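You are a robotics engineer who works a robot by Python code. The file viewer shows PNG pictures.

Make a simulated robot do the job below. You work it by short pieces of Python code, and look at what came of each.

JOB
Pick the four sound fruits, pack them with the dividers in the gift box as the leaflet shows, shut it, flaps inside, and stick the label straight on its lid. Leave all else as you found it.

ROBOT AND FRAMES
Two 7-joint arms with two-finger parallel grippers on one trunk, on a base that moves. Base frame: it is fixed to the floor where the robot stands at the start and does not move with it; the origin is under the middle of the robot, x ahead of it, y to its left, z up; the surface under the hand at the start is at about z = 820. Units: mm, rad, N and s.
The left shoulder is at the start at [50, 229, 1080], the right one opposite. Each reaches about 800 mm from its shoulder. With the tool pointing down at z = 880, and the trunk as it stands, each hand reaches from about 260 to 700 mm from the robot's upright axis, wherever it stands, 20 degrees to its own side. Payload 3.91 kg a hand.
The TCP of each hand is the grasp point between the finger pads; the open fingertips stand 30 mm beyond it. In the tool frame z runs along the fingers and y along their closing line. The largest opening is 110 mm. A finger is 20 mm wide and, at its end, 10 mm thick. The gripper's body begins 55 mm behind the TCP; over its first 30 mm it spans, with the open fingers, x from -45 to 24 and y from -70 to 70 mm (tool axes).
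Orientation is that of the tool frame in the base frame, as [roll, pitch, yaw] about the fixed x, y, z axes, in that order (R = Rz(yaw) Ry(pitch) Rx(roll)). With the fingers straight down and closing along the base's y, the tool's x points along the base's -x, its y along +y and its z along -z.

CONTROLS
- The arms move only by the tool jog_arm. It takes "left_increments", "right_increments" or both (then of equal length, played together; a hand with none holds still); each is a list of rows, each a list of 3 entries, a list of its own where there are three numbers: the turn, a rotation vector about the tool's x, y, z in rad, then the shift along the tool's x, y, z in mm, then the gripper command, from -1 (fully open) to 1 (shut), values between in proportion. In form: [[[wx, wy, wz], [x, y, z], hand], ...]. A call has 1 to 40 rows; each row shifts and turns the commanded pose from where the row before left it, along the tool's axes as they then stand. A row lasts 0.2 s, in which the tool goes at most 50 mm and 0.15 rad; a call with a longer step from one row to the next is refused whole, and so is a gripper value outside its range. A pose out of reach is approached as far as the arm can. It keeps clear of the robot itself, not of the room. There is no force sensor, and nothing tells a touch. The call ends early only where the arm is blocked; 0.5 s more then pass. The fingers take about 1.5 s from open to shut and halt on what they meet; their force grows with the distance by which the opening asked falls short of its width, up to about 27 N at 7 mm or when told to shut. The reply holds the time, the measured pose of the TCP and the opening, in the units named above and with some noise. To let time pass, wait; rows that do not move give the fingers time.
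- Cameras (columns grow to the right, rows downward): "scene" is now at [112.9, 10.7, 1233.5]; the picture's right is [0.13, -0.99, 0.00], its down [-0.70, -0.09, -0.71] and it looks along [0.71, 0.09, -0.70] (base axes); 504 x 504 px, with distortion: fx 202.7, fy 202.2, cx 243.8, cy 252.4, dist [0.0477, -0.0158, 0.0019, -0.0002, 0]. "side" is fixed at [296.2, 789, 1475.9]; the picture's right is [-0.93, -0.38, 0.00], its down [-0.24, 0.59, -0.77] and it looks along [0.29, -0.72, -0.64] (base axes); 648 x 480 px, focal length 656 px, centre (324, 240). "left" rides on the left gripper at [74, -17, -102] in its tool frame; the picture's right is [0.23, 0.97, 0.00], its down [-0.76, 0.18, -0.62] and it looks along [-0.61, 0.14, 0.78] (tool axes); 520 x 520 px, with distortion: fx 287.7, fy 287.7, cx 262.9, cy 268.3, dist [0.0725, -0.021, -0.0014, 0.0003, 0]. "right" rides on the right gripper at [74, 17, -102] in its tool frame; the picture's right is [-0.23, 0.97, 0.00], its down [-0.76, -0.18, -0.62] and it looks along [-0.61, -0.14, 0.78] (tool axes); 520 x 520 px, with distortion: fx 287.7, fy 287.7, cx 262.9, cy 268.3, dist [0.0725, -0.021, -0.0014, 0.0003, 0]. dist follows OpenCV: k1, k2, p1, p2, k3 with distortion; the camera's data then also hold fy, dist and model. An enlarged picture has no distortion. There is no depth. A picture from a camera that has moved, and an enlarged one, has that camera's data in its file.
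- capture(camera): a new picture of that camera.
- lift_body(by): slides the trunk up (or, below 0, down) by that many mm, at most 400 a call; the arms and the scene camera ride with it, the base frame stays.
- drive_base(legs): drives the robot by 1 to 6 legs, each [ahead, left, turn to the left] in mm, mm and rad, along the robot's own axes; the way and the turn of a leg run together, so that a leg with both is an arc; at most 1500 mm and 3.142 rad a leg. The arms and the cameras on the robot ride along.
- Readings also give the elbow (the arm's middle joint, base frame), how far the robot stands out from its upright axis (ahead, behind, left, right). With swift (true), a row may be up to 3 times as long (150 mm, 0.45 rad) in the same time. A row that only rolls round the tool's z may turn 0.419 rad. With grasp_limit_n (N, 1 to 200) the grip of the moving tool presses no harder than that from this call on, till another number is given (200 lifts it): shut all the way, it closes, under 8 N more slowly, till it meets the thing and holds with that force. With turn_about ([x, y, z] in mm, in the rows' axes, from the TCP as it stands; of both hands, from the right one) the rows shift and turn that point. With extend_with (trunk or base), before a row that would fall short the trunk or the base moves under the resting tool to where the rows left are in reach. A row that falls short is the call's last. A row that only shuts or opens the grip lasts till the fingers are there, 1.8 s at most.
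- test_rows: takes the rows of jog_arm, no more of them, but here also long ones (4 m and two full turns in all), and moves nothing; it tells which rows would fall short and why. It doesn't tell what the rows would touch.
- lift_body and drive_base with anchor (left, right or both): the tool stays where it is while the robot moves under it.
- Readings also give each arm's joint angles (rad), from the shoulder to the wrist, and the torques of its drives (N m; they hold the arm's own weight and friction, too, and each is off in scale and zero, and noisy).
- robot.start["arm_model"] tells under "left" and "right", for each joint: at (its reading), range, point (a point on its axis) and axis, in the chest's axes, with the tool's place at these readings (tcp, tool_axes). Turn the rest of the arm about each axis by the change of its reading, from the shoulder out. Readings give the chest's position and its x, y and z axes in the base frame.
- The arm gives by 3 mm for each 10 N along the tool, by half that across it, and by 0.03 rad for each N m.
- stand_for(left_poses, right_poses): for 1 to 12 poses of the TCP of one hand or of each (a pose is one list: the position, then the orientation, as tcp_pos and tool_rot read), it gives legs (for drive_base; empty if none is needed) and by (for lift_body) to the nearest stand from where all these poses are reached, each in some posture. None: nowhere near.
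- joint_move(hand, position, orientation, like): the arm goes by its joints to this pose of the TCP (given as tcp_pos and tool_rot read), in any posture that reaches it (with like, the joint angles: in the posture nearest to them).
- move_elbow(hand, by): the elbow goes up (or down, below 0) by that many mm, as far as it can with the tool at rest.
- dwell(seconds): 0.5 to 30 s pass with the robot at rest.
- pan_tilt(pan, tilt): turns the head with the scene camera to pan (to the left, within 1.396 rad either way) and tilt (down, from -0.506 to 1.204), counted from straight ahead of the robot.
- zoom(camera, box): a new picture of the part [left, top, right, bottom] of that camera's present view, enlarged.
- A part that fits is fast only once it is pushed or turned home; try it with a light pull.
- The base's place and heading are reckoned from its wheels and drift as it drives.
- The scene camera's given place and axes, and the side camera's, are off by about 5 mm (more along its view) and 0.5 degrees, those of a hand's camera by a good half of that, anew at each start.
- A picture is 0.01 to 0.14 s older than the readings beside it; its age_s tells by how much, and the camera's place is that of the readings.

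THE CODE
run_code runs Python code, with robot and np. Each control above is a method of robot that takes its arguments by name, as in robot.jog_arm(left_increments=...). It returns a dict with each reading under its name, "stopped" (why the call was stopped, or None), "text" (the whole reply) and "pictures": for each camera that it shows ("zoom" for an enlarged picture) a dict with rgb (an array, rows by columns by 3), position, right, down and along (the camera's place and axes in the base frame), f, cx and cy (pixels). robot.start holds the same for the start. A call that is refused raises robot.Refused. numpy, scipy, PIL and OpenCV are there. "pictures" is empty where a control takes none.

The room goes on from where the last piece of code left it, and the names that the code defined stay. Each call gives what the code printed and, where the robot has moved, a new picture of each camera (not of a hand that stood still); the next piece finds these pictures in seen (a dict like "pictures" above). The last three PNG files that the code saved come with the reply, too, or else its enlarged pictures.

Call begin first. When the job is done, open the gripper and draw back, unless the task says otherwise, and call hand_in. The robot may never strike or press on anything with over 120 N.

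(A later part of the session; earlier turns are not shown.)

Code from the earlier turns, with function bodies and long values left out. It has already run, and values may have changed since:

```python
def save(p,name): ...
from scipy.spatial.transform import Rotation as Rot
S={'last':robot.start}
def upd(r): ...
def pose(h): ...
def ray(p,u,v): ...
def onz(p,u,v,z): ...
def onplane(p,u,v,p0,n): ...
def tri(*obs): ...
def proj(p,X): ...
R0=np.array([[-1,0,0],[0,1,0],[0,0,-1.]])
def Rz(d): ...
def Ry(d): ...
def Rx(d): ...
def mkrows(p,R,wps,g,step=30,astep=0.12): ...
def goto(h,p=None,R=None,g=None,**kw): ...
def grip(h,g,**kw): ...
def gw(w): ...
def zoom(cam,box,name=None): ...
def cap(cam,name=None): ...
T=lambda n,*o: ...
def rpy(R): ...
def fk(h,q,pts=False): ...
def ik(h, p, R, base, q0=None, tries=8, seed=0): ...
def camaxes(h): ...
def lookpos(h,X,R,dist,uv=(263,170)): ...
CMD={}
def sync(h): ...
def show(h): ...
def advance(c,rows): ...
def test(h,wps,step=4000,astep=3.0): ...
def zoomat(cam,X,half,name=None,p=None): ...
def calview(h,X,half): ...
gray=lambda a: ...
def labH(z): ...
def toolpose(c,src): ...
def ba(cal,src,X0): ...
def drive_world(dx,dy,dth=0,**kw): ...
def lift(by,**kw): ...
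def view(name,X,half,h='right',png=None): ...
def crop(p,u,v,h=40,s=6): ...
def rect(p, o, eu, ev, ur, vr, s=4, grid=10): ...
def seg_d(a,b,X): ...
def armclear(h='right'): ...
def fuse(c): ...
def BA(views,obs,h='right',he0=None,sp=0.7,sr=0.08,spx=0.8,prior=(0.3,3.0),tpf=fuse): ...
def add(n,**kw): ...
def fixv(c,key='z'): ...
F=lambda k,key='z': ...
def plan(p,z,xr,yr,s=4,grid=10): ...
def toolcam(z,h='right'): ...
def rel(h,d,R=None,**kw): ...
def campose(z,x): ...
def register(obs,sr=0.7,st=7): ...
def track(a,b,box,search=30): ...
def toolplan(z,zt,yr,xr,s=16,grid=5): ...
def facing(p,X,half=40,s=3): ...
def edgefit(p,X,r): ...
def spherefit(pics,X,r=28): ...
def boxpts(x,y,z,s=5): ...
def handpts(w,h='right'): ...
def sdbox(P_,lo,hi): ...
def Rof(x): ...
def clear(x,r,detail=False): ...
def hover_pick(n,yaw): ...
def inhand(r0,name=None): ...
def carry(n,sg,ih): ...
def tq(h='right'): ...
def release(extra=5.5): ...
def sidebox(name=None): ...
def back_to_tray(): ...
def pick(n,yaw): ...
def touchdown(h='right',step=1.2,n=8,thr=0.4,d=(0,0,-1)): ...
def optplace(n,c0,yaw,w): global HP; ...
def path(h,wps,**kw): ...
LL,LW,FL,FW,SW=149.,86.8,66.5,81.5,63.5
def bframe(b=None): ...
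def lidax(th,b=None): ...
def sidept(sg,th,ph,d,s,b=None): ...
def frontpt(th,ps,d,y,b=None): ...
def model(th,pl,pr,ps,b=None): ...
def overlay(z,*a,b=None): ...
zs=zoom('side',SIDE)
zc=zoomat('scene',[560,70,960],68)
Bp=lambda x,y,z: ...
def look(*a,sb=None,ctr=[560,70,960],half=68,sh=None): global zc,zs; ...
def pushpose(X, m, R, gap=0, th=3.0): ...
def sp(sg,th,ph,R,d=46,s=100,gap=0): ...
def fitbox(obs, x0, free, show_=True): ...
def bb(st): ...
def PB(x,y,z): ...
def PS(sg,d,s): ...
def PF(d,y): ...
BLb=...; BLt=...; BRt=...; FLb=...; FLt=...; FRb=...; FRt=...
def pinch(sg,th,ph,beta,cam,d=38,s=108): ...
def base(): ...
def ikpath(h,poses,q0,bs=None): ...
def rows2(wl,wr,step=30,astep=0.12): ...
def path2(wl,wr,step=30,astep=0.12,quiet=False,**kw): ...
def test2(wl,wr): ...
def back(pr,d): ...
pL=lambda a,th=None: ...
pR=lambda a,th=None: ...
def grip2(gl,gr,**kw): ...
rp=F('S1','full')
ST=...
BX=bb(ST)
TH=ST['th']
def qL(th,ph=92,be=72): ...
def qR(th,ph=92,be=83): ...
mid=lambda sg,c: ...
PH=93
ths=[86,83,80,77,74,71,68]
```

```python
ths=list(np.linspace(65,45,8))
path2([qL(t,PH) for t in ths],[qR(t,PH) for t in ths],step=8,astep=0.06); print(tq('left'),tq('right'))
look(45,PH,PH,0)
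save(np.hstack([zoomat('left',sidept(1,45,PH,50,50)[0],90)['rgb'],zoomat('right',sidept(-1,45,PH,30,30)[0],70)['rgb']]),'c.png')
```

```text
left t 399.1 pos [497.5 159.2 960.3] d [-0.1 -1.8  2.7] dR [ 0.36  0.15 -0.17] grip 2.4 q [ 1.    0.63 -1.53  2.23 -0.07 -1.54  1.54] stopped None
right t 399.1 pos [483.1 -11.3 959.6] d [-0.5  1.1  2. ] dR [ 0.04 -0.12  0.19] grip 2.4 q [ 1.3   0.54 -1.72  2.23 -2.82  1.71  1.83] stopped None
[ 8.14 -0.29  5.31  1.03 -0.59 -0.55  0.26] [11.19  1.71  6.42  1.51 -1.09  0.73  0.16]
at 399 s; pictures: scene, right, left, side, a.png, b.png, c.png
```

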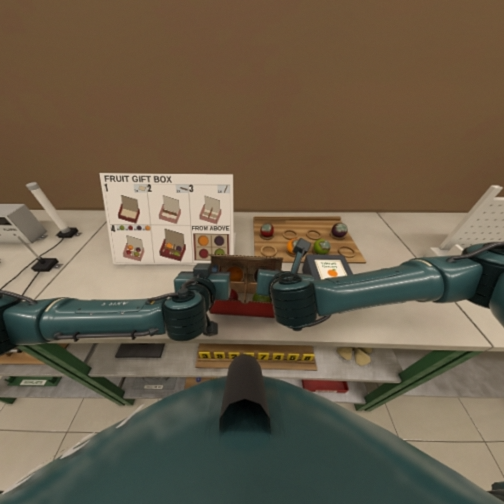

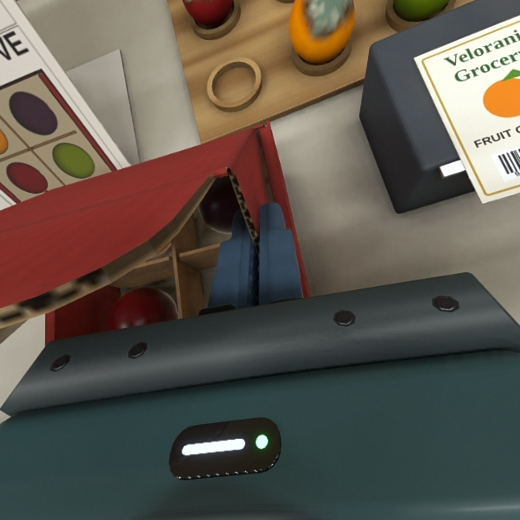

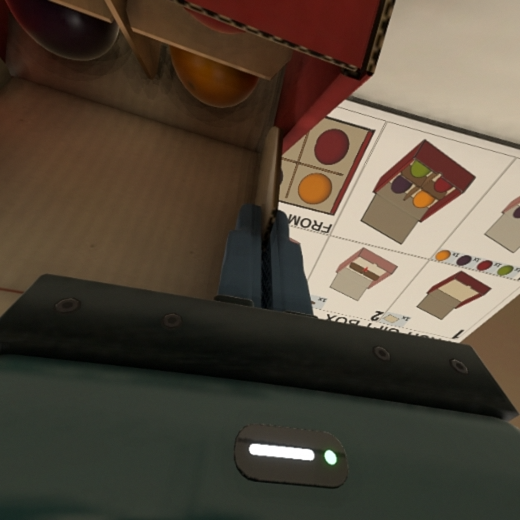

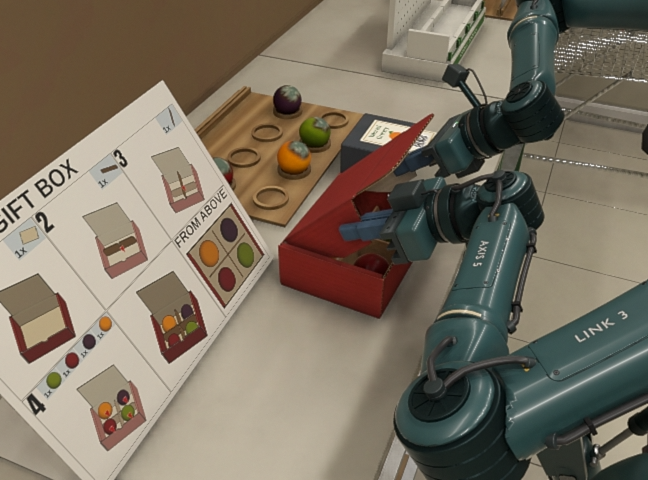

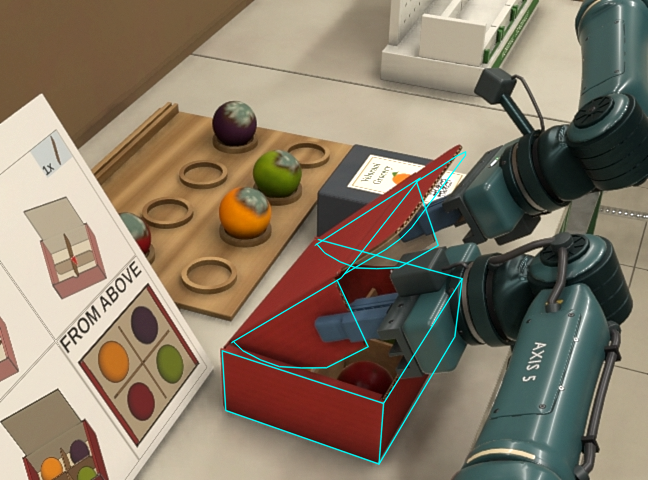

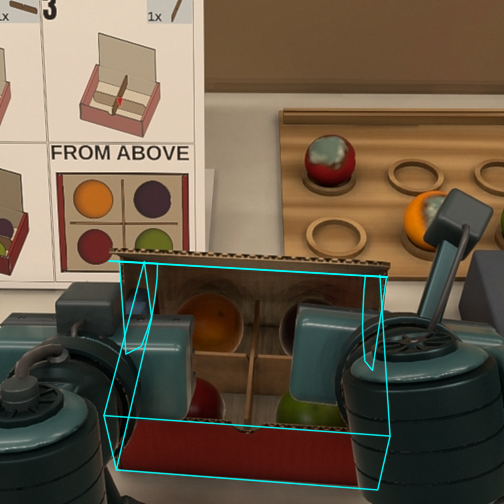

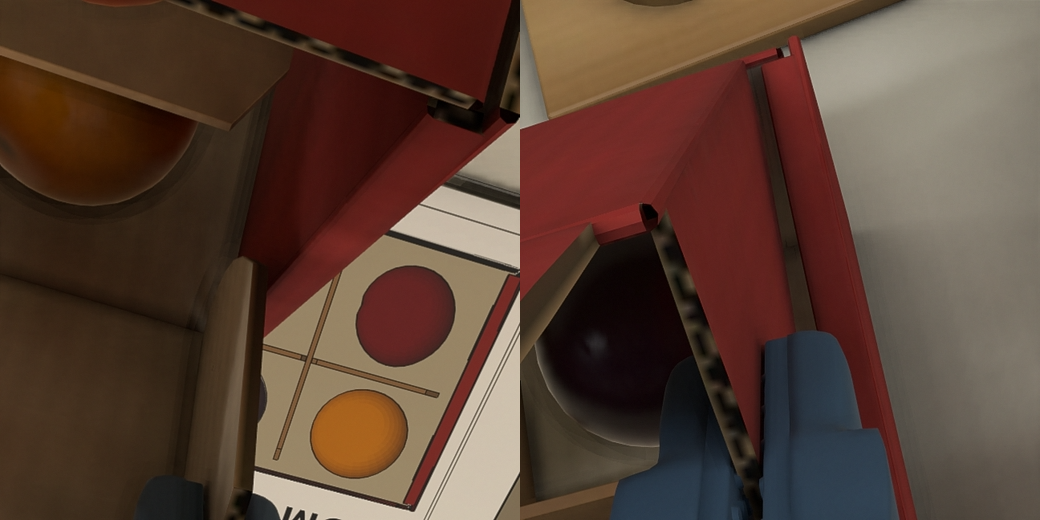

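```python
def boxdist(W):
    o,R=bframe(); Q=(W-o)@R
    return min(sdbox(Q,(-153.5,-100,-74),(-150,100,-1)).min(),sdbox(Q,(-153.5,92,-74),(2.5,100,-1)).min(),sdbox(Q,(-153.5,-100,-74),(2.5,-92,-1)).min())
def hclear(h,p,R,w=3):
    W=handpts(w,h)@R.T+p; return dict(box=round(boxdist(W),1),table=round(sdbox(W,(385,-600,790),(1000,700,820)).min(),1),disp=round(sdbox(W,(490,-240,820),(638,-116,895)).min(),1))
for t in (35,32,29): print(t,hclear('left',*qL(t,PH)),hclear('right',*qR(t,PH)))
ths=list(np.linspace(43,32,7))
if test2([qL(t,92) for t in ths],[qR(t,92) for t in ths]):
    path2([qL(t,92) for t in ths],[qR(t,92) for t in ths],step=8,astep=0.06); print(tq('left'),tq('right'))
    look(32,90,90,0); save(overlay(zs,32,90,90,0),'c.png')
    grip2(gw(16),gw(16)); upd(robot.dwell(seconds=1)); look(40,90,90,0)
```

```text
35 {'box': np.float64(24.4), 'table': np.float64(49.2), 'disp': np.float64(230.0)} {'box': np.float64(19.8), 'table': np.float64(92.8), 'disp': np.float64(92.7)}
32 {'box': np.float64(19.1), 'table': np.float64(36.6), 'disp': np.float64(229.2)} {'box': np.float64(14.3), 'table': np.float64(87.3), 'disp': np.float64(91.9)}
29 {'box': np.float64(13.7), 'table': np.float64(24.0), 'disp': np.float64(228.7)} {'box': np.float64(8.7), 'table': np.float64(81.7), 'disp': np.float64(91.3)}
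every row is in reach
left t 401.0 pos [487.2 160.1 931.3] d [ 0.8 -2.5  1.7] dR [ 0.33  0.15 -0.28] grip 2.4 q [ 0.91  0.63 -1.69  2.17 -0.48 -1.51  1.68] stopped None
right t 401.0 pos [472.6 -11.1 931.1] d [0.3 1.1 1.5] dR [ 0.07  0.   -0.06] grip 2.4 q [ 1.68  0.23 -2.34  2.21 -2.84  1.72  2.45] stopped None
[ 7.52  1.13  4.55  1.1  -0.92 -0.75  0.3 ] [11.79  1.14  3.68  0.58 -0.37  1.63  0.23]
grip 15.7 16.4
at 403 s; pictures: scene, right, left, side, c.png, a.png, b.png
```

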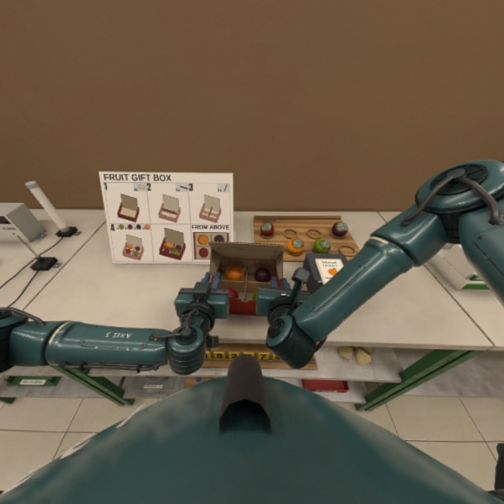

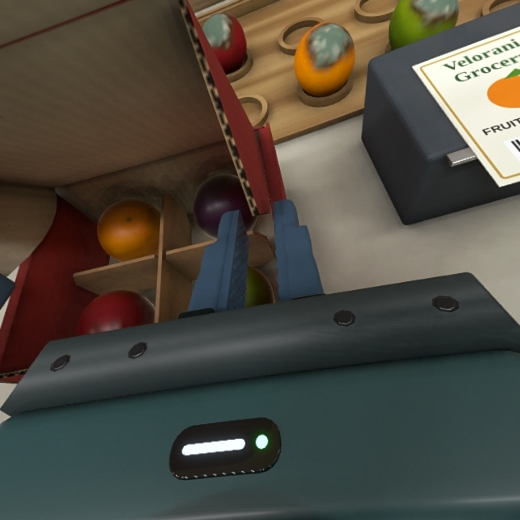

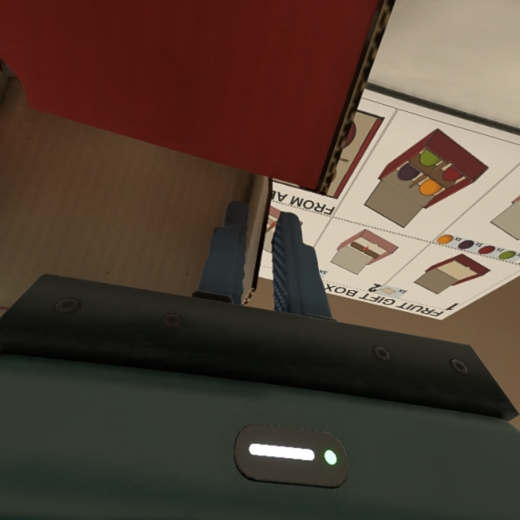

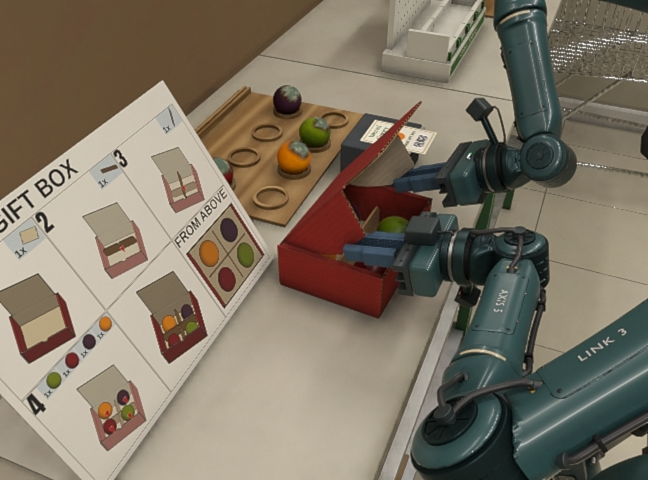

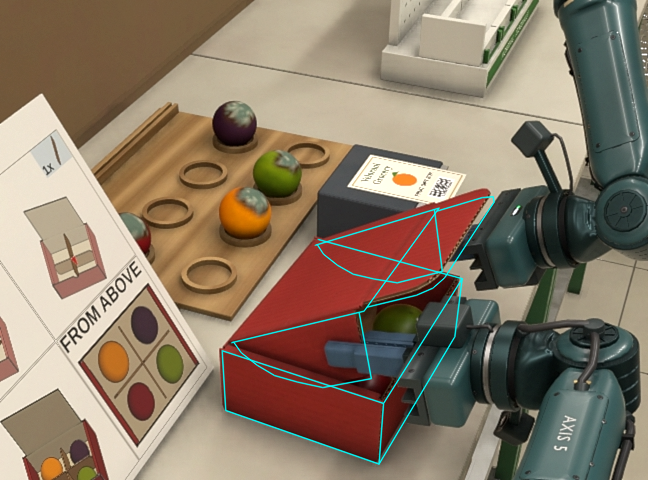

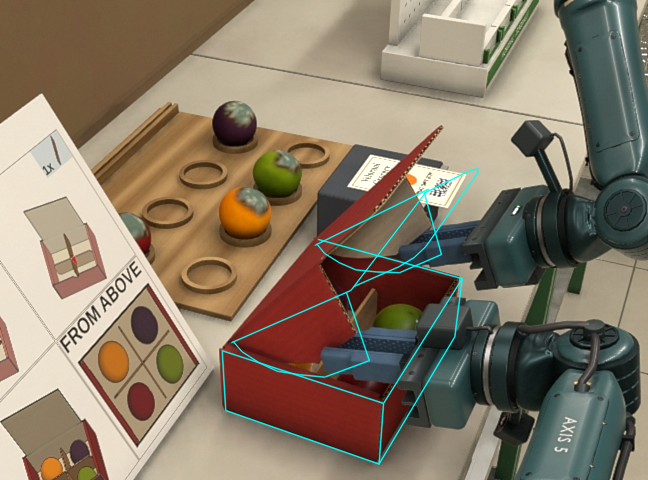

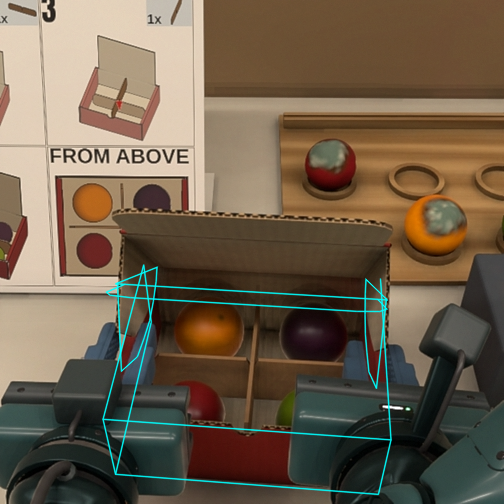

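```python
path2([back(CMD['left'],60)],[back(CMD['right'],60)],step=12,quiet=True)
pl=back(CMD['left'],0); pr=CMD['right']
wl=[(pl[0]+[0,90,40],Rz(-20)@pl[1]),([440,330,1010],Rz(-50)@pl[1])]
wr=[(pr[0]+[0,-50,70],Ry(15)@pr[1]),([440,-120,1080],Rz(15)@Ry(25)@pr[1])]
if test2(wl,wr): path2(wl,wr)
look(53,88,88,0)
```

```text
right hand would fall short: row 1, 2 (row 1: joint 4 at its end (1 is at the shoulder); short by 29.0 mm and 0.087 rad; another posture of the arm reaches the last pose; with extend_with the robot looks for a place from which the rows are in reach)
at 404 s; pictures: scene, right, left, side, a.png, b.png
```

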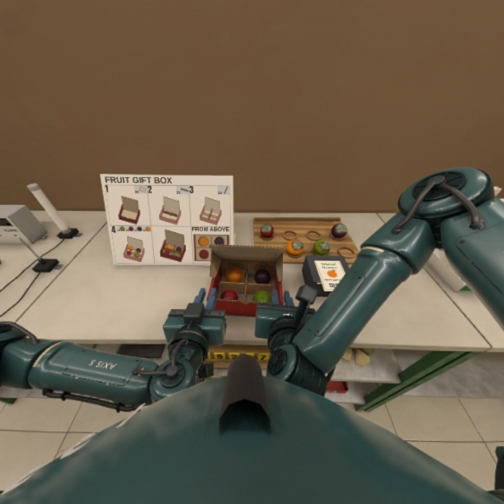

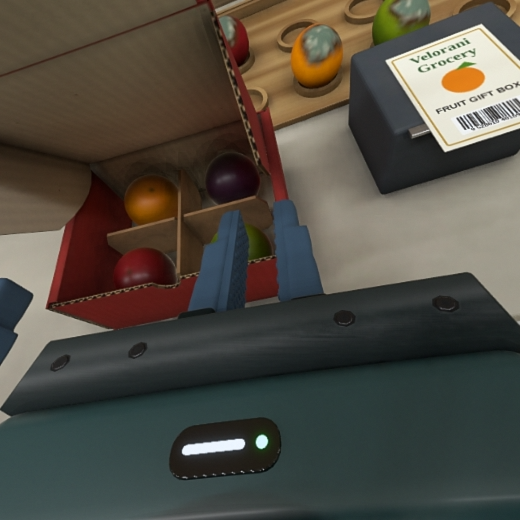

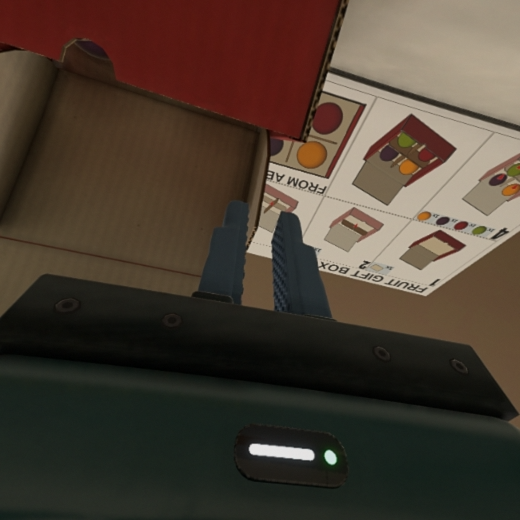

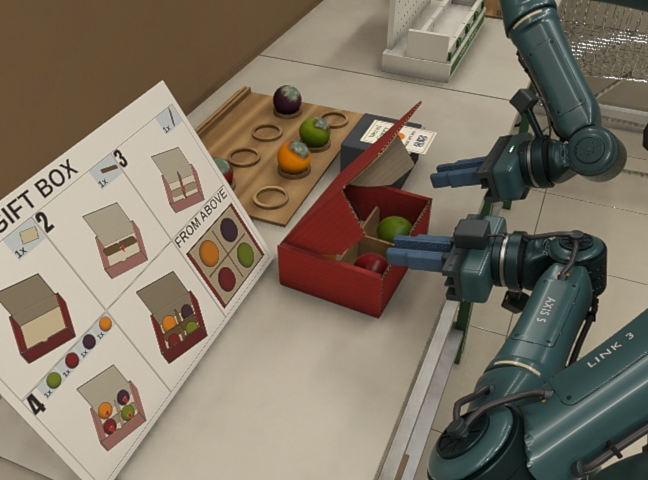

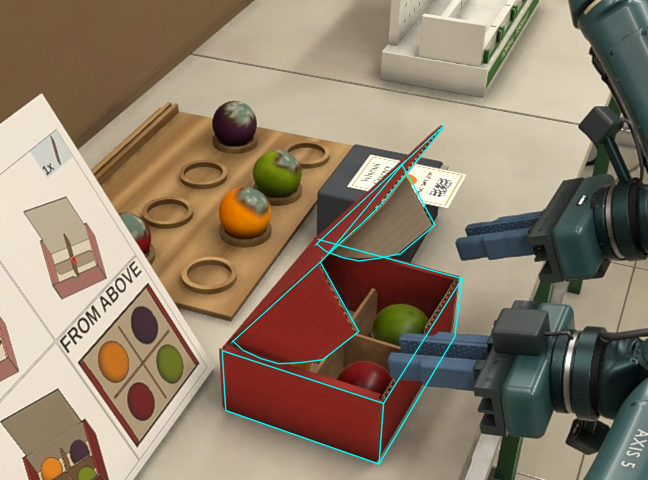

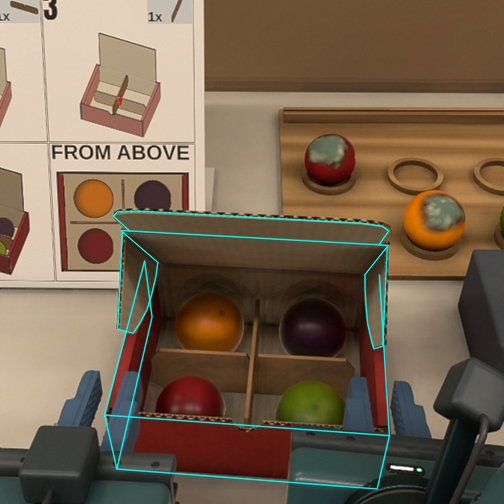

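```python
TH=53.
pr=CMD['right']
wr=[(pr[0]+[15,-50,30],Ry(25)@pr[1]),([430,-130,1010],Rz(-180)@Ry(15)@R0),([450,-160,1060],Rz(-90)@R0),([450,-160,1060],Rz(0)@R0)]
r=test('right',wr)
if 'every row' in r['text']: path('right',wr)
def fpinch(th,ps,cam,d=40,yin=20,tilt=0):
    X,f,m=frontpt(th,ps,d,FW-yin+30); ey=lidax(th)[2]; a=np.radians(tilt)
    z=-(np.cos(a)*ey+np.sin(a)*f); x=(np.cos(a)*f-np.sin(a)*ey)*cam
    return X-m*1.5,np.array([x,np.cross(z,x),z]).T
seq=[(53,0),(50,15),(47,30),(44,45),(41,60),(38,75),(35,90)]
for cam in (1,-1):
    print(cam); 
    for q7 in (-1.5,1.5):
        q=np.array(S['last']['left_joint angles']); q[6]=q7; q[4]=1.0
        print(ikpath('left',[fpinch(53,0,cam)]+[fpinch(t,p,cam) for t,p in seq],q).round(2)[[1,4,7]])
    print([hclear('left',*fpinch(t,p,cam)) for t,p in seq[-2:]])
```

```text
every row is in reach
right t 411.7 pos [ 450.3 -159.1 1060.8] d [0.3 0.9 0.8] dR [ 0.09 -0.52 -0.15] grip 16.4 q [ 2.05  0.97 -1.94  2.02 -1.32  1.48 -2.15] stopped None
1
[[ 1.27  0.9  -1.61  1.62 -0.    0.94 -2.55  0.  ]
 [ 0.4   0.63 -0.49  1.68 -0.91  1.2  -2.97  0.  ]
 [ 1.57  0.69 -2.43  1.56 -2.49 -1.1  -1.98  0.  ]]
[[ 0.64  0.69 -0.65  1.62  2.37 -1.13  1.14  0.  ]
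 [ 0.36  0.56 -0.4   1.68  2.15 -1.26  0.22  0.  ]
 [ 0.25  0.27 -0.12  1.56  1.86 -1.54 -0.75  0.  ]]
[{'box': np.float64(46.8), 'table': np.float64(78.1), 'disp': np.float64(261.0)}, {'box': np.float64(37.2), 'table': np.float64(45.6), 'disp': np.float64(257.0)}]
-1
[[ 0.61  0.65 -0.59  1.62  2.32 -1.16 -1.97  0.  ]
 [ 0.28  0.17  0.01  1.68  1.77 -1.64 -2.77  0.  ]
 [ 1.32  0.83 -2.01  1.56  0.29  0.99 -1.73  0.  ]]
[[ 1.35  0.9  -1.72  1.62  0.08  0.94  0.54  0.  ]
 [ 1.07  0.94 -1.51  1.68 -0.09  0.91 -0.41  0.  ]
 [ 0.82  0.86 -1.29  1.56 -0.27  0.98 -1.33  0.  ]]
[{'box': np.float64(46.8), 'table': np.float64(78.1), 'disp': np.float64(261.0)}, {'box': np.float64(37.2), 'table': np.float64(71.8), 'disp': np.float64(257.0)}]
at 412 s; pictures: scene, right, side
```

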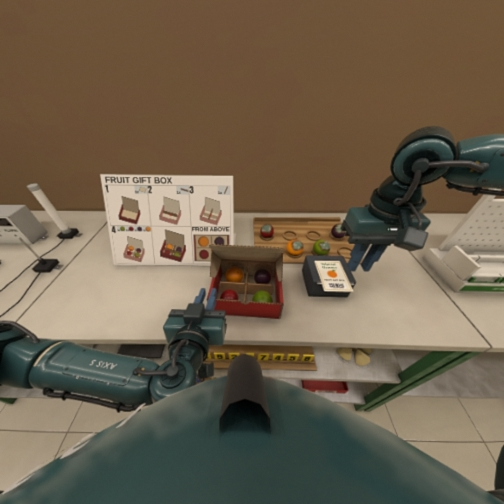

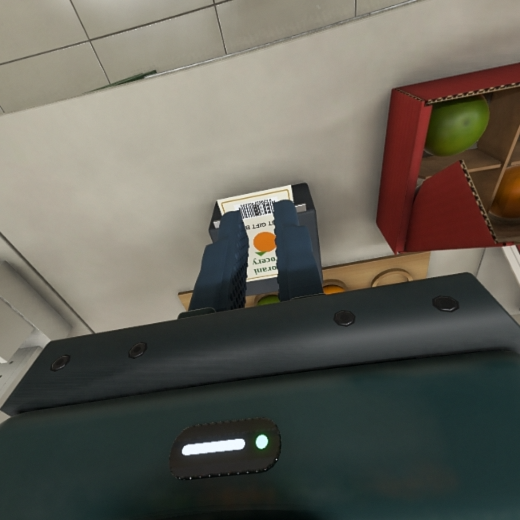

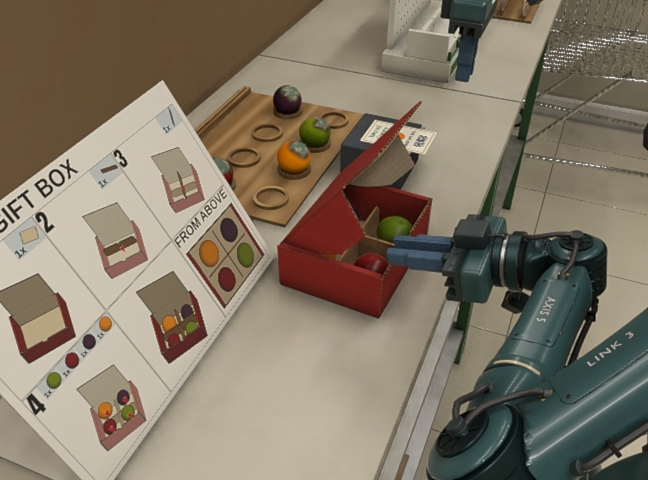

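```python
pl=CMD['left']; f0=fpinch(53,0,-1)
seq=[(53,0),(48,12),(43,24),(38,36),(35,50),(34,65),(33,80),(32,93)]
Rm=Rot.from_matrix([pl[1],f0[1]]).mean().as_matrix()
wl=[(pl[0]+[10,60,40],Rz(-15)@pl[1],gw(34)),([460,250,1020],Rm),back(f0,70)]
r=test('left',wl+[fpinch(t,p,-1) for t,p in seq],step=80,astep=0.3)
if 'every row' in r['text']:
    path('left',wl); path('left',[f0],step=10)
    look(53,88,88,0); l=cap('left','c.png')
```

```text
every row is in reach
left t 417.0 pos [ 508.6  234.5 1047.2] d [ 0.1 -0.4  1.4] dR [ 0.21 -0.02  0.16] grip 34.6 q [ 0.6   0.76 -0.53  1.53 -0.72  1.31  1.11] stopped None
left t 419.4 pos [ 502.4  164.3 1046.1] d [-0.4 -0.8  0.3] dR [0.19 0.16 0.2 ] grip 34.6 q [ 0.62  0.66 -0.62  1.62 -0.8   1.14  1.17] stopped None
at 419 s; pictures: scene, left, side, a.png, b.png, c.png
```

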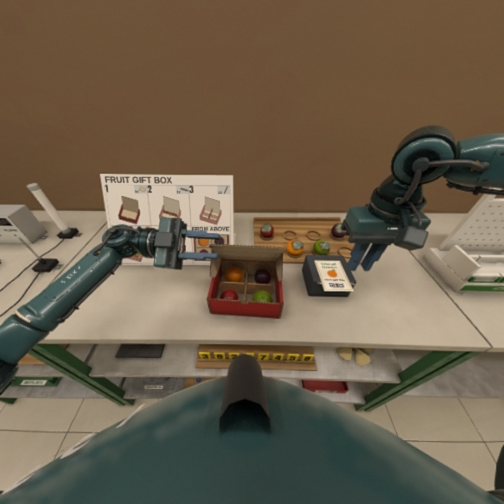

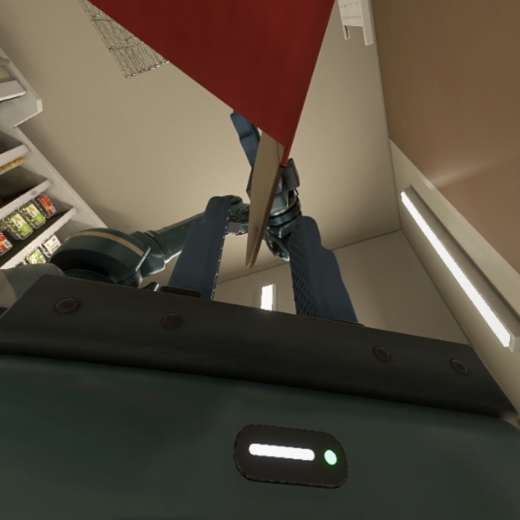

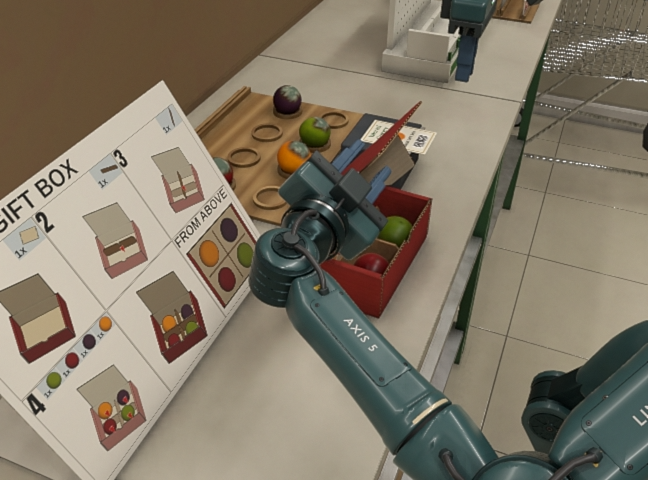

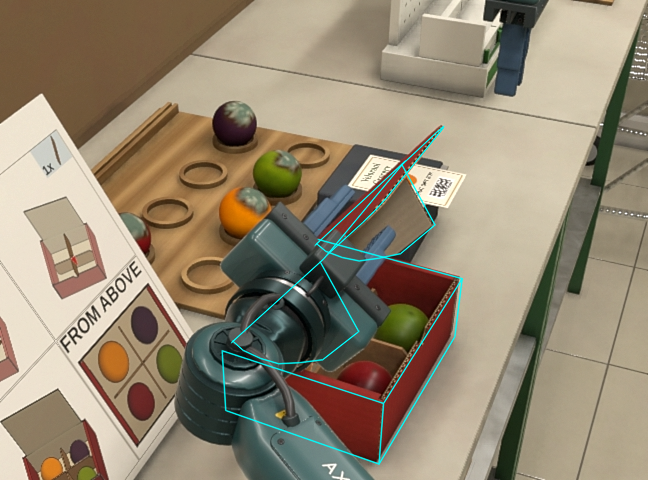

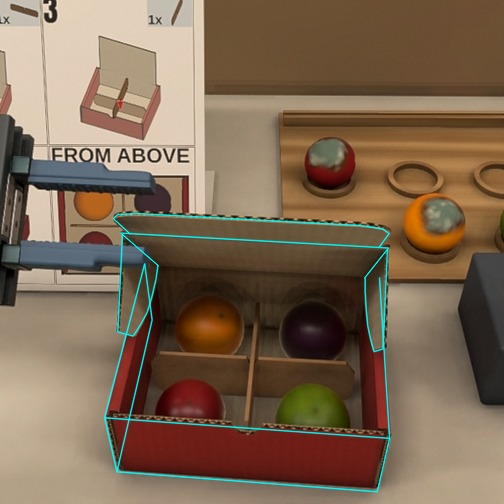

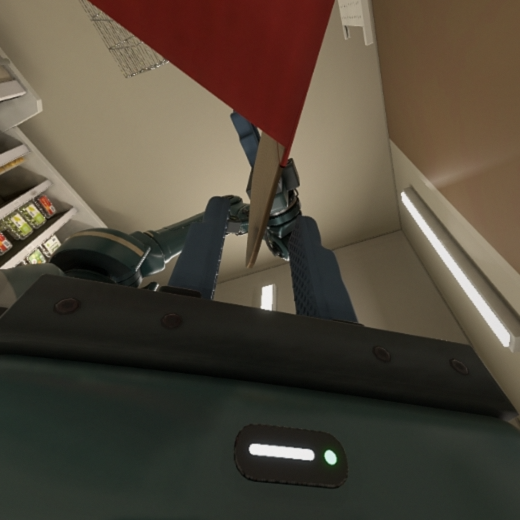

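```python
print(S['last']['left_elbow'])
grip('left',1,grasp_limit_n=200)
def dense(seq,k=2):
    out=[]
    for a,b in zip(seq[:-1],seq[1:]): out+=[tuple(np.array(a)+(np.array(b)-np.array(a))*(i+1)/k) for i in range(k)]
    return out
path('left',[fpinch(t,p,-1) for t,p in dense(seq[:5],3)],step=7,astep=0.1); print(S['last']['left_elbow'],tq('left'))
look(35,88,88,50)
```

```text
[253.0, 486.2, 995.2]
left t 420.4 pos [ 503.1  164.  1045.8] d [ 0.3 -1.1 -0. ] dR [0.12 0.1  0.24] grip 1.8 q [ 0.62  0.66 -0.62  1.62 -0.8   1.14  1.17] stopped None
left t 425.6 pos [454.3 169.  972.7] d [-0.1 -0.   2.1] dR [0.11 0.55 0.57] grip 1.7 q [ 0.3   0.56 -0.4   1.68 -0.99  1.25 -0.08] stopped None
[187.9, 465.1, 940.2] [ 8.27  2.04  4.56  4.09  1.18  0.07 -0.05]
at 426 s; pictures: scene, left, side, a.png, b.png
```

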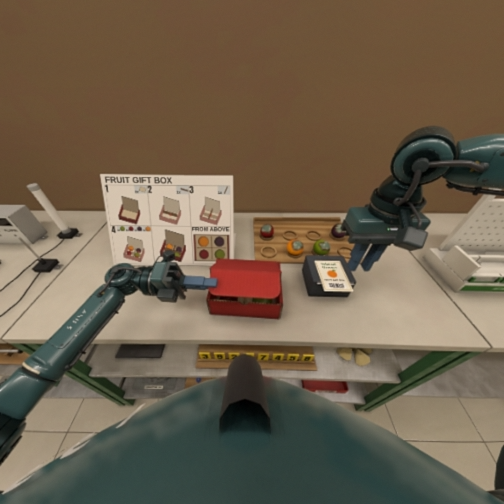

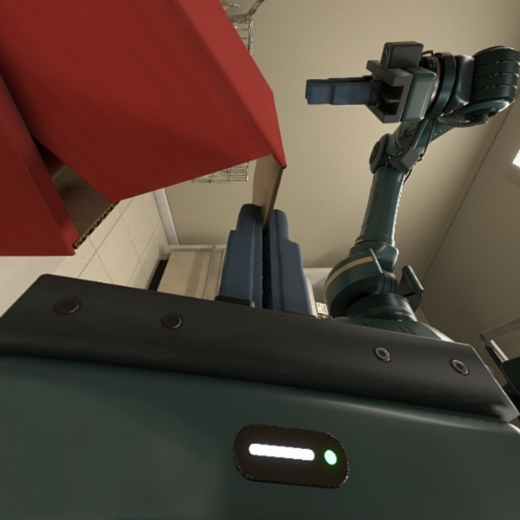

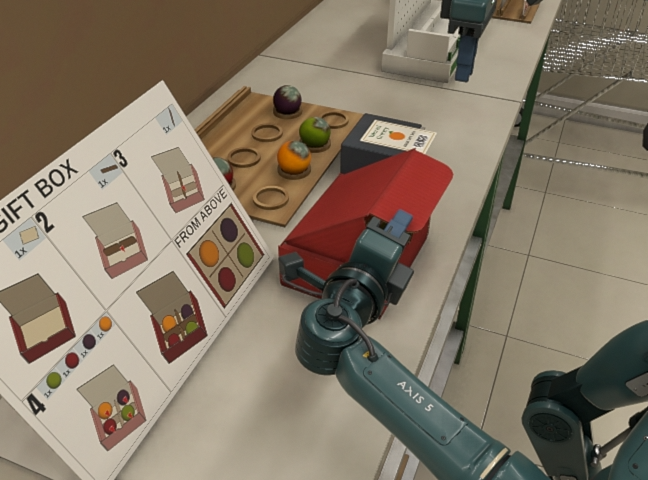

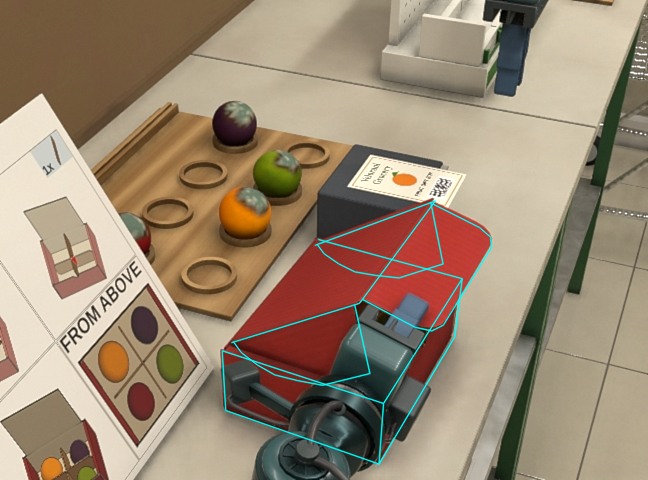

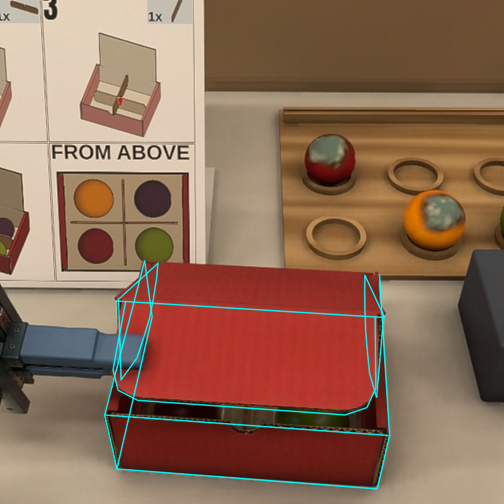

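```python
path('left',[fpinch(t,p,-1) for t,p in dense([(35,50),(34,65),(33,80),(32,92)],3)],step=7,astep=0.1); print(S['last']['left_elbow'],tq('left'))
look(32,88,88,92); save(zoom('left',[120,60,400,340]),'c.png')
```

```text
left t 427.7 pos [469.6 166.3 940.7] d [ 1.8 -1.6  1.6] dR [-0.01  0.59  0.12] grip 1.8 q [ 0.29  0.43 -0.31  1.54 -1.1   1.38 -0.92] stopped None
[193.1, 426.3, 920.2] [ 9.02  0.89  3.78  4.46  0.86 -0.13 -0.08]
at 428 s; pictures: scene, left, side, a.png, b.png, c.png
```

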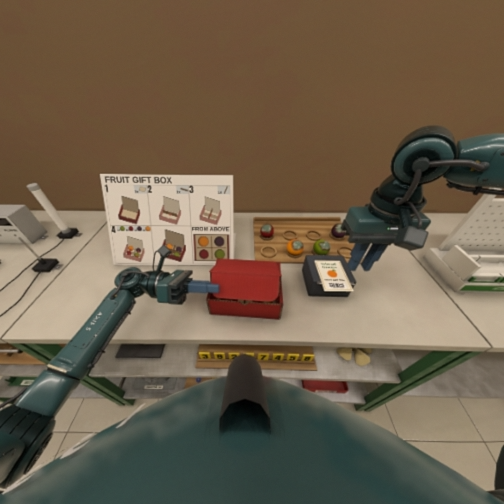

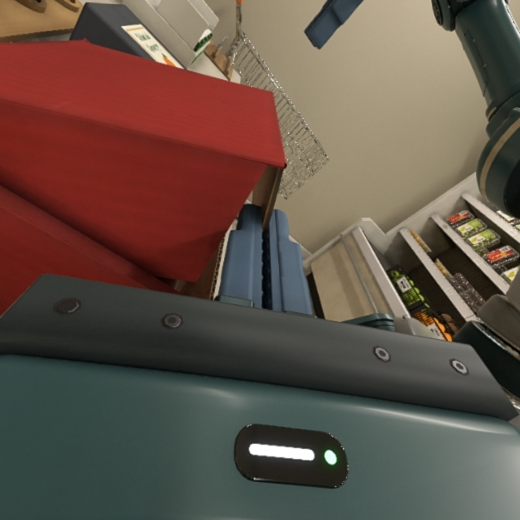

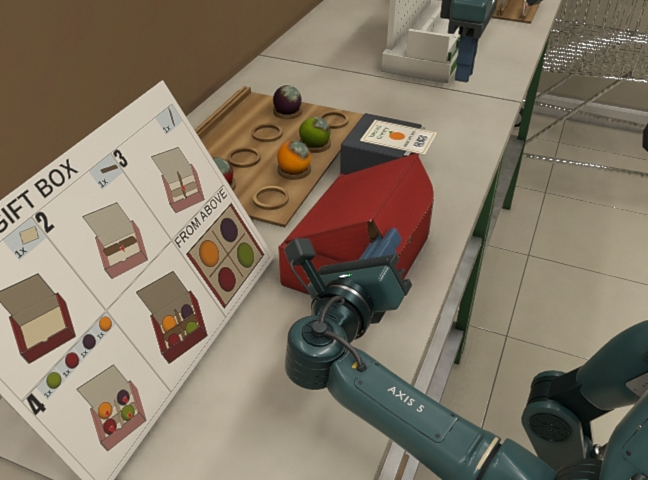

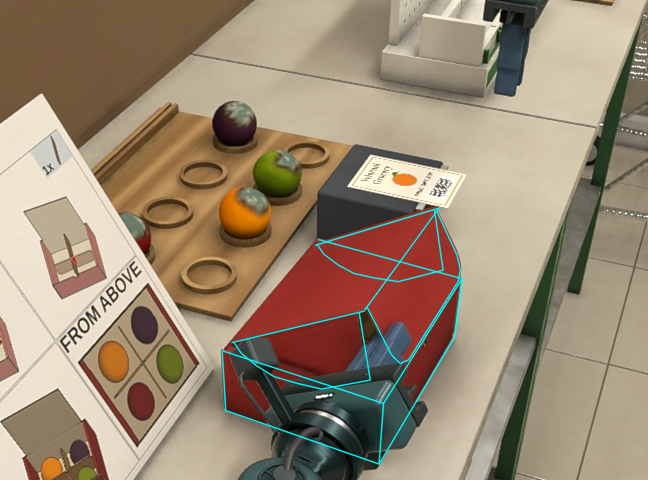

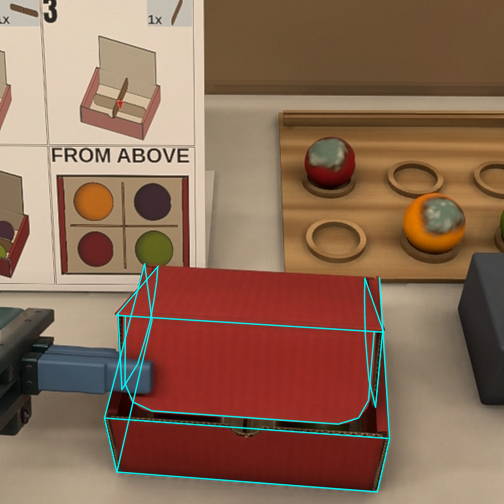

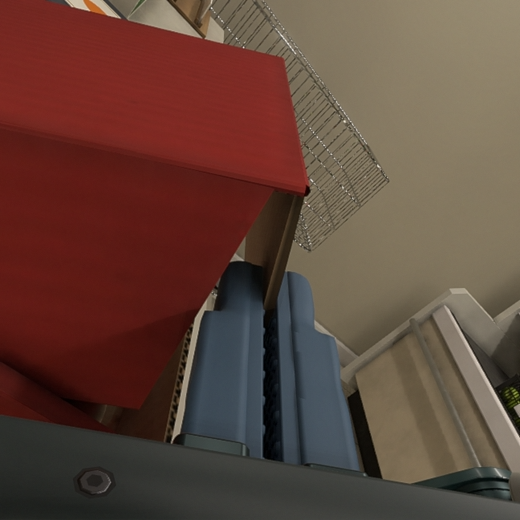

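```python
RT=Rz(BX['yaw'])@R0
def top(th,s=122,y=-28,gap=0,R=None):
    R=RT if R is None else R
    o,es,ey,en=lidax(th); return (pushpose(o+s*es+y*ey,en,R,gap),R)
print(top(32))
w=[([480,-60,1070],RT,1),(top(32)[0]+[0,0,60],RT),top(32,gap=8),top(32,gap=0.5)]
r=test('right',w+[top(20),top(10),top(0)])
if 'every row' in r['text']:
    path('right',w[:2],grasp_limit_n=15); path('right',w[2:3],step=12); print(tq()); path('right',w[3:],step=2.5); print(tq())
    look(32,88,88,92); save(zoomat('left',top(32)[0]+[0,0,-30],70),'c.png')
```

```text
(array([512.78 ,  44.406, 991.208]), array([[-0.997,  0.081,  0.   ],
       [ 0.081,  0.997,  0.   ],
       [ 0.   ,  0.   , -1.   ]]))
every row is in reach
right t 429.8 pos [ 515.3   45.8 1053.7] d [2.5 1.4 2.5] dR [ 0.21  0.04 -0.11] grip 0.5 q [ 1.91  0.28 -1.85  1.53 -1.23  1.41 -1.88] stopped None
right t 431.3 pos [ 519.   44. 1001.] d [ 2.  -0.1  3. ] dR [ 0.31 -0.08 -0.11] grip 0.5 q [ 1.84  0.27 -1.92  1.54 -1.29  1.31 -1.88] stopped None
[13.64  0.35  6.21 -1.    0.03 -0.1   0.02]
right t 432.2 pos [513.8  44.1 993.2] d [ 0.8 -0.3  1.6] dR [ 0.31 -0.08 -0.11] grip 0.5 q [ 1.84  0.28 -1.93  1.56 -1.3   1.29 -1.86] stopped None
[13.98  0.94  6.13 -0.89  0.   -0.11  0.02]
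at 432 s; pictures: scene, right, side, a.png, b.png, c.png
```

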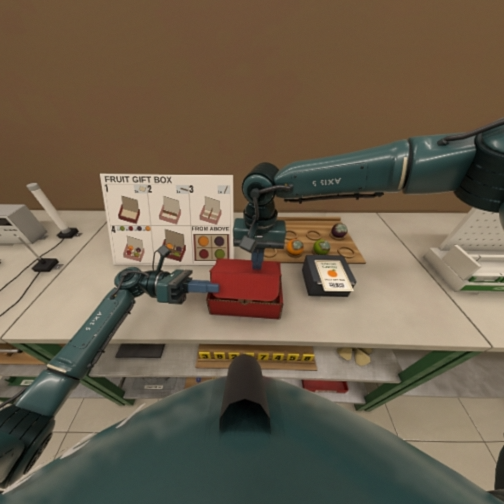

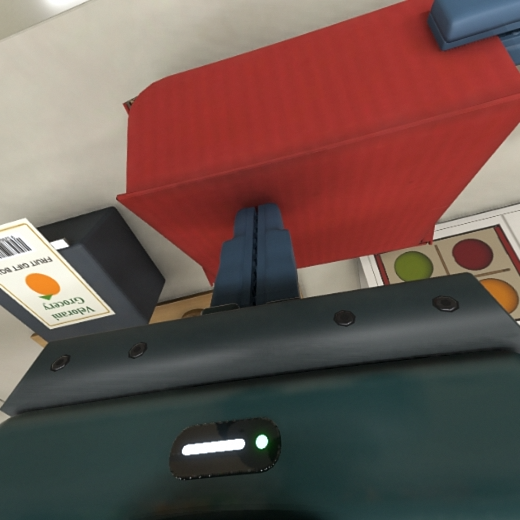

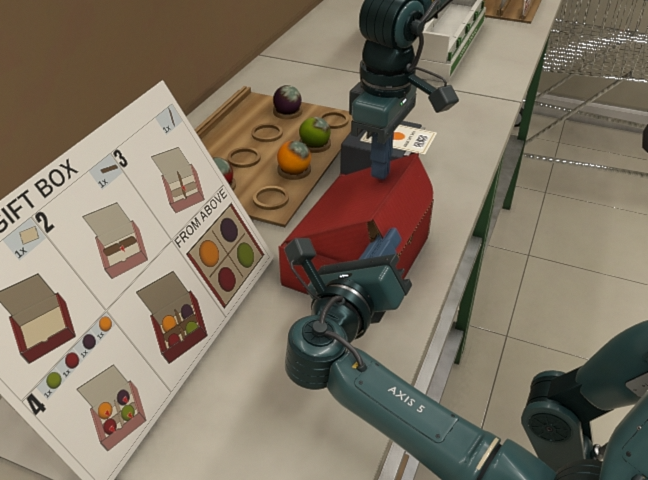

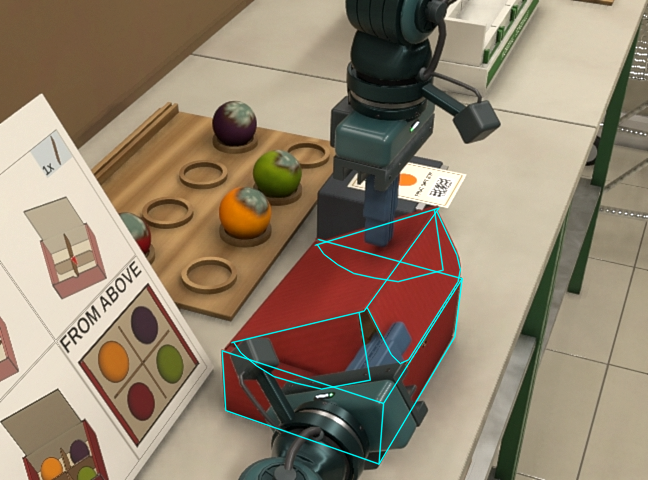

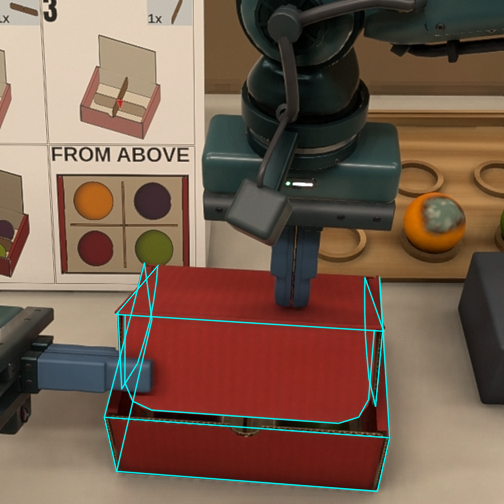

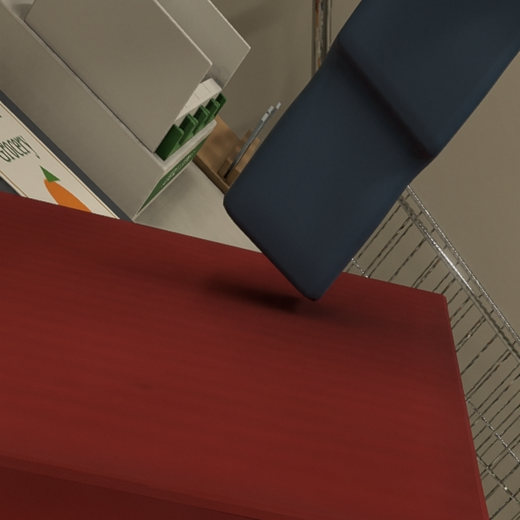

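```python
CMD['right']=(CMD['right'][0]+[1.2,0.3,2.0],CMD['right'][1]); path('right',[top(32,gap=0)],step=2,quiet=True)
path('left',[fpinch(32,p,-1) for p in (86,80,74,68,62)],step=7,astep=0.1)
grip('left',gw(22)); path('left',[back(CMD['left'],60)],step=12)
look(32,88,88,58)
```

```text
left t 435.2 pos [455.  168.7 955. ] d [ 1.2 -0.4  0.7] dR [ 0.01 -0.02  0.27] grip 1.8 q [ 0.26  0.51 -0.36  1.64 -1.04  1.3  -0.38] stopped None
left t 436.0 pos [454.  170.3 956.2] d [0.2 1.2 1.9] dR [-0.03  0.15  0.3 ] grip 22.0 q [ 0.27  0.51 -0.36  1.64 -1.04  1.3  -0.37] stopped None
left t 438.1 pos [457.8 228.1 955.2] d [-0.8 -0.8  0.9] dR [-0.03  0.15  0.3 ] grip 22.0 q [ 0.26  0.6  -0.28  1.57 -0.95  1.42 -0.43] stopped None
at 438 s; pictures: scene, left, side, a.png, b.png
```

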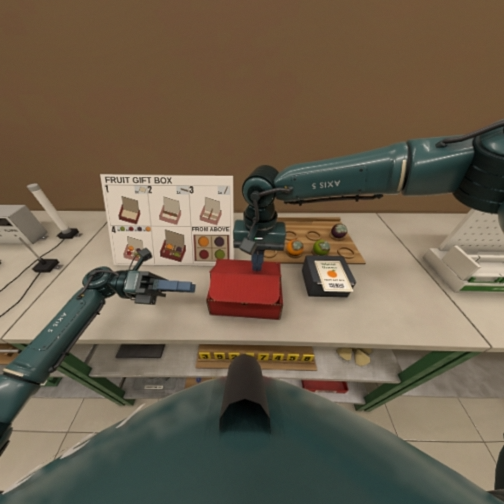

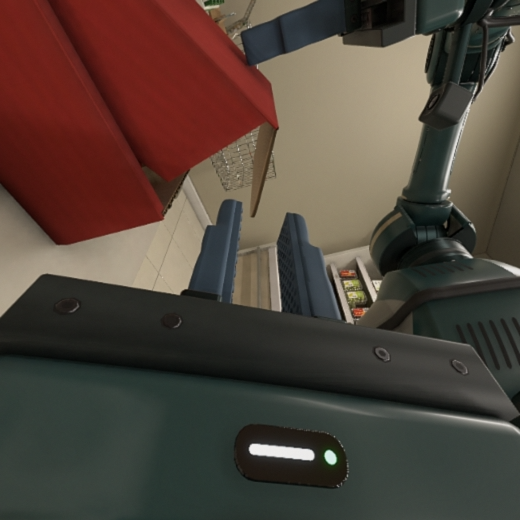

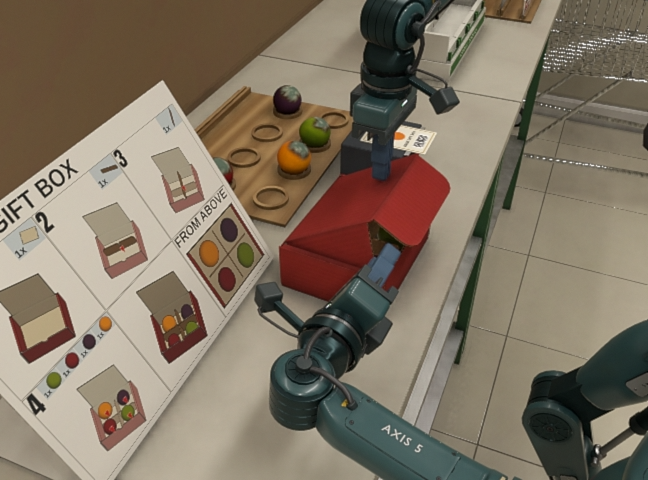

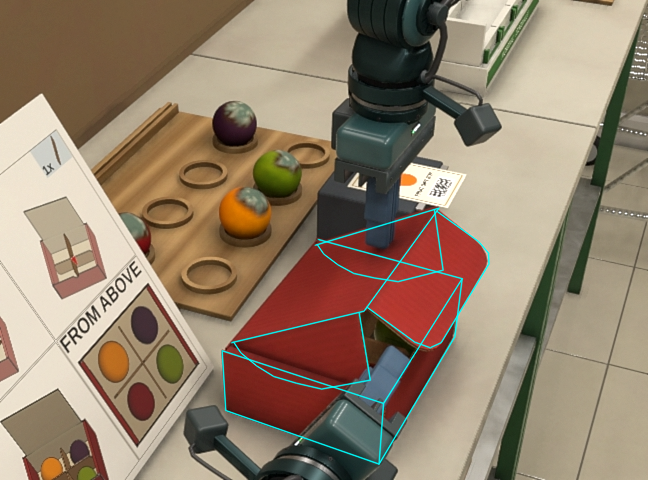

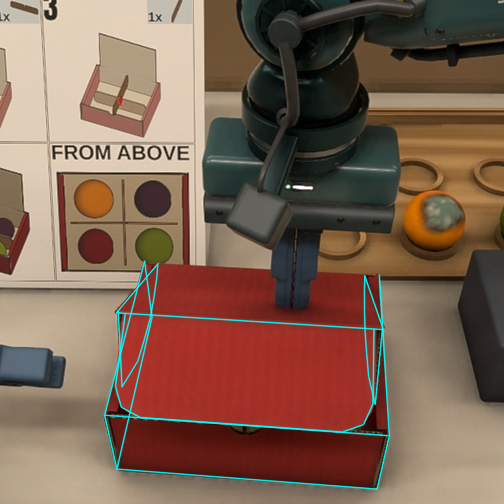

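```python
def Rdir(az,pitch,up=1):
    z=Rz(az)@Ry(pitch)@[1,0,0.]; x=Rz(az)@Ry(pitch)@[0,0,1.]*up
    return np.array([x,np.cross(z,x),z]).T
RPu=Rdir(-40,18)
def fpush(th,ps,d=44,y=0,gap=0):
    X,f,m=frontpt(th,ps,d,y); return (pushpose(X,m,RPu,gap),RPu)
st=fpush(32,58,gap=15); print(st[0],fpush(27,105)[0],fpush(23,105)[0],hclear('left',*fpush(22,105)))
pl=CMD['left']
w=[(pl[0]+[-30,20,30],Rdir(-85,10),1),([400,170,1000],RPu),(st[0]+[-25,10,15],RPu),st]
r=test('left',w+[fpush(32,p) for p in (70,85,105)]+[fpush(22,105)],step=80,astep=0.3)
if 'every row' in r['text']:
    path('left',w[:2],grasp_limit_n=15); print(S['last']['left_elbow']); path('left',w[2:],step=12); print(S['last']['left_elbow'])
    look(32,88,88,58)
```

```text
[408.954  88.681 987.845] [434.384  88.11  926.134] [432.192  88.806 913.205] {'box': np.float64(-1.5), 'table': np.float64(64.9), 'disp': np.float64(180.9)}
left hand would fall short: row 7, 8, 9, 10, 11 (row 7: joint 4 at its end (1 is at the shoulder); short by 10.0 mm and 0.105 rad; another posture of the arm reaches the last pose; with extend_with the robot looks for a place from which the rows are in reach)
at 438 s; pictures: scene, side
```

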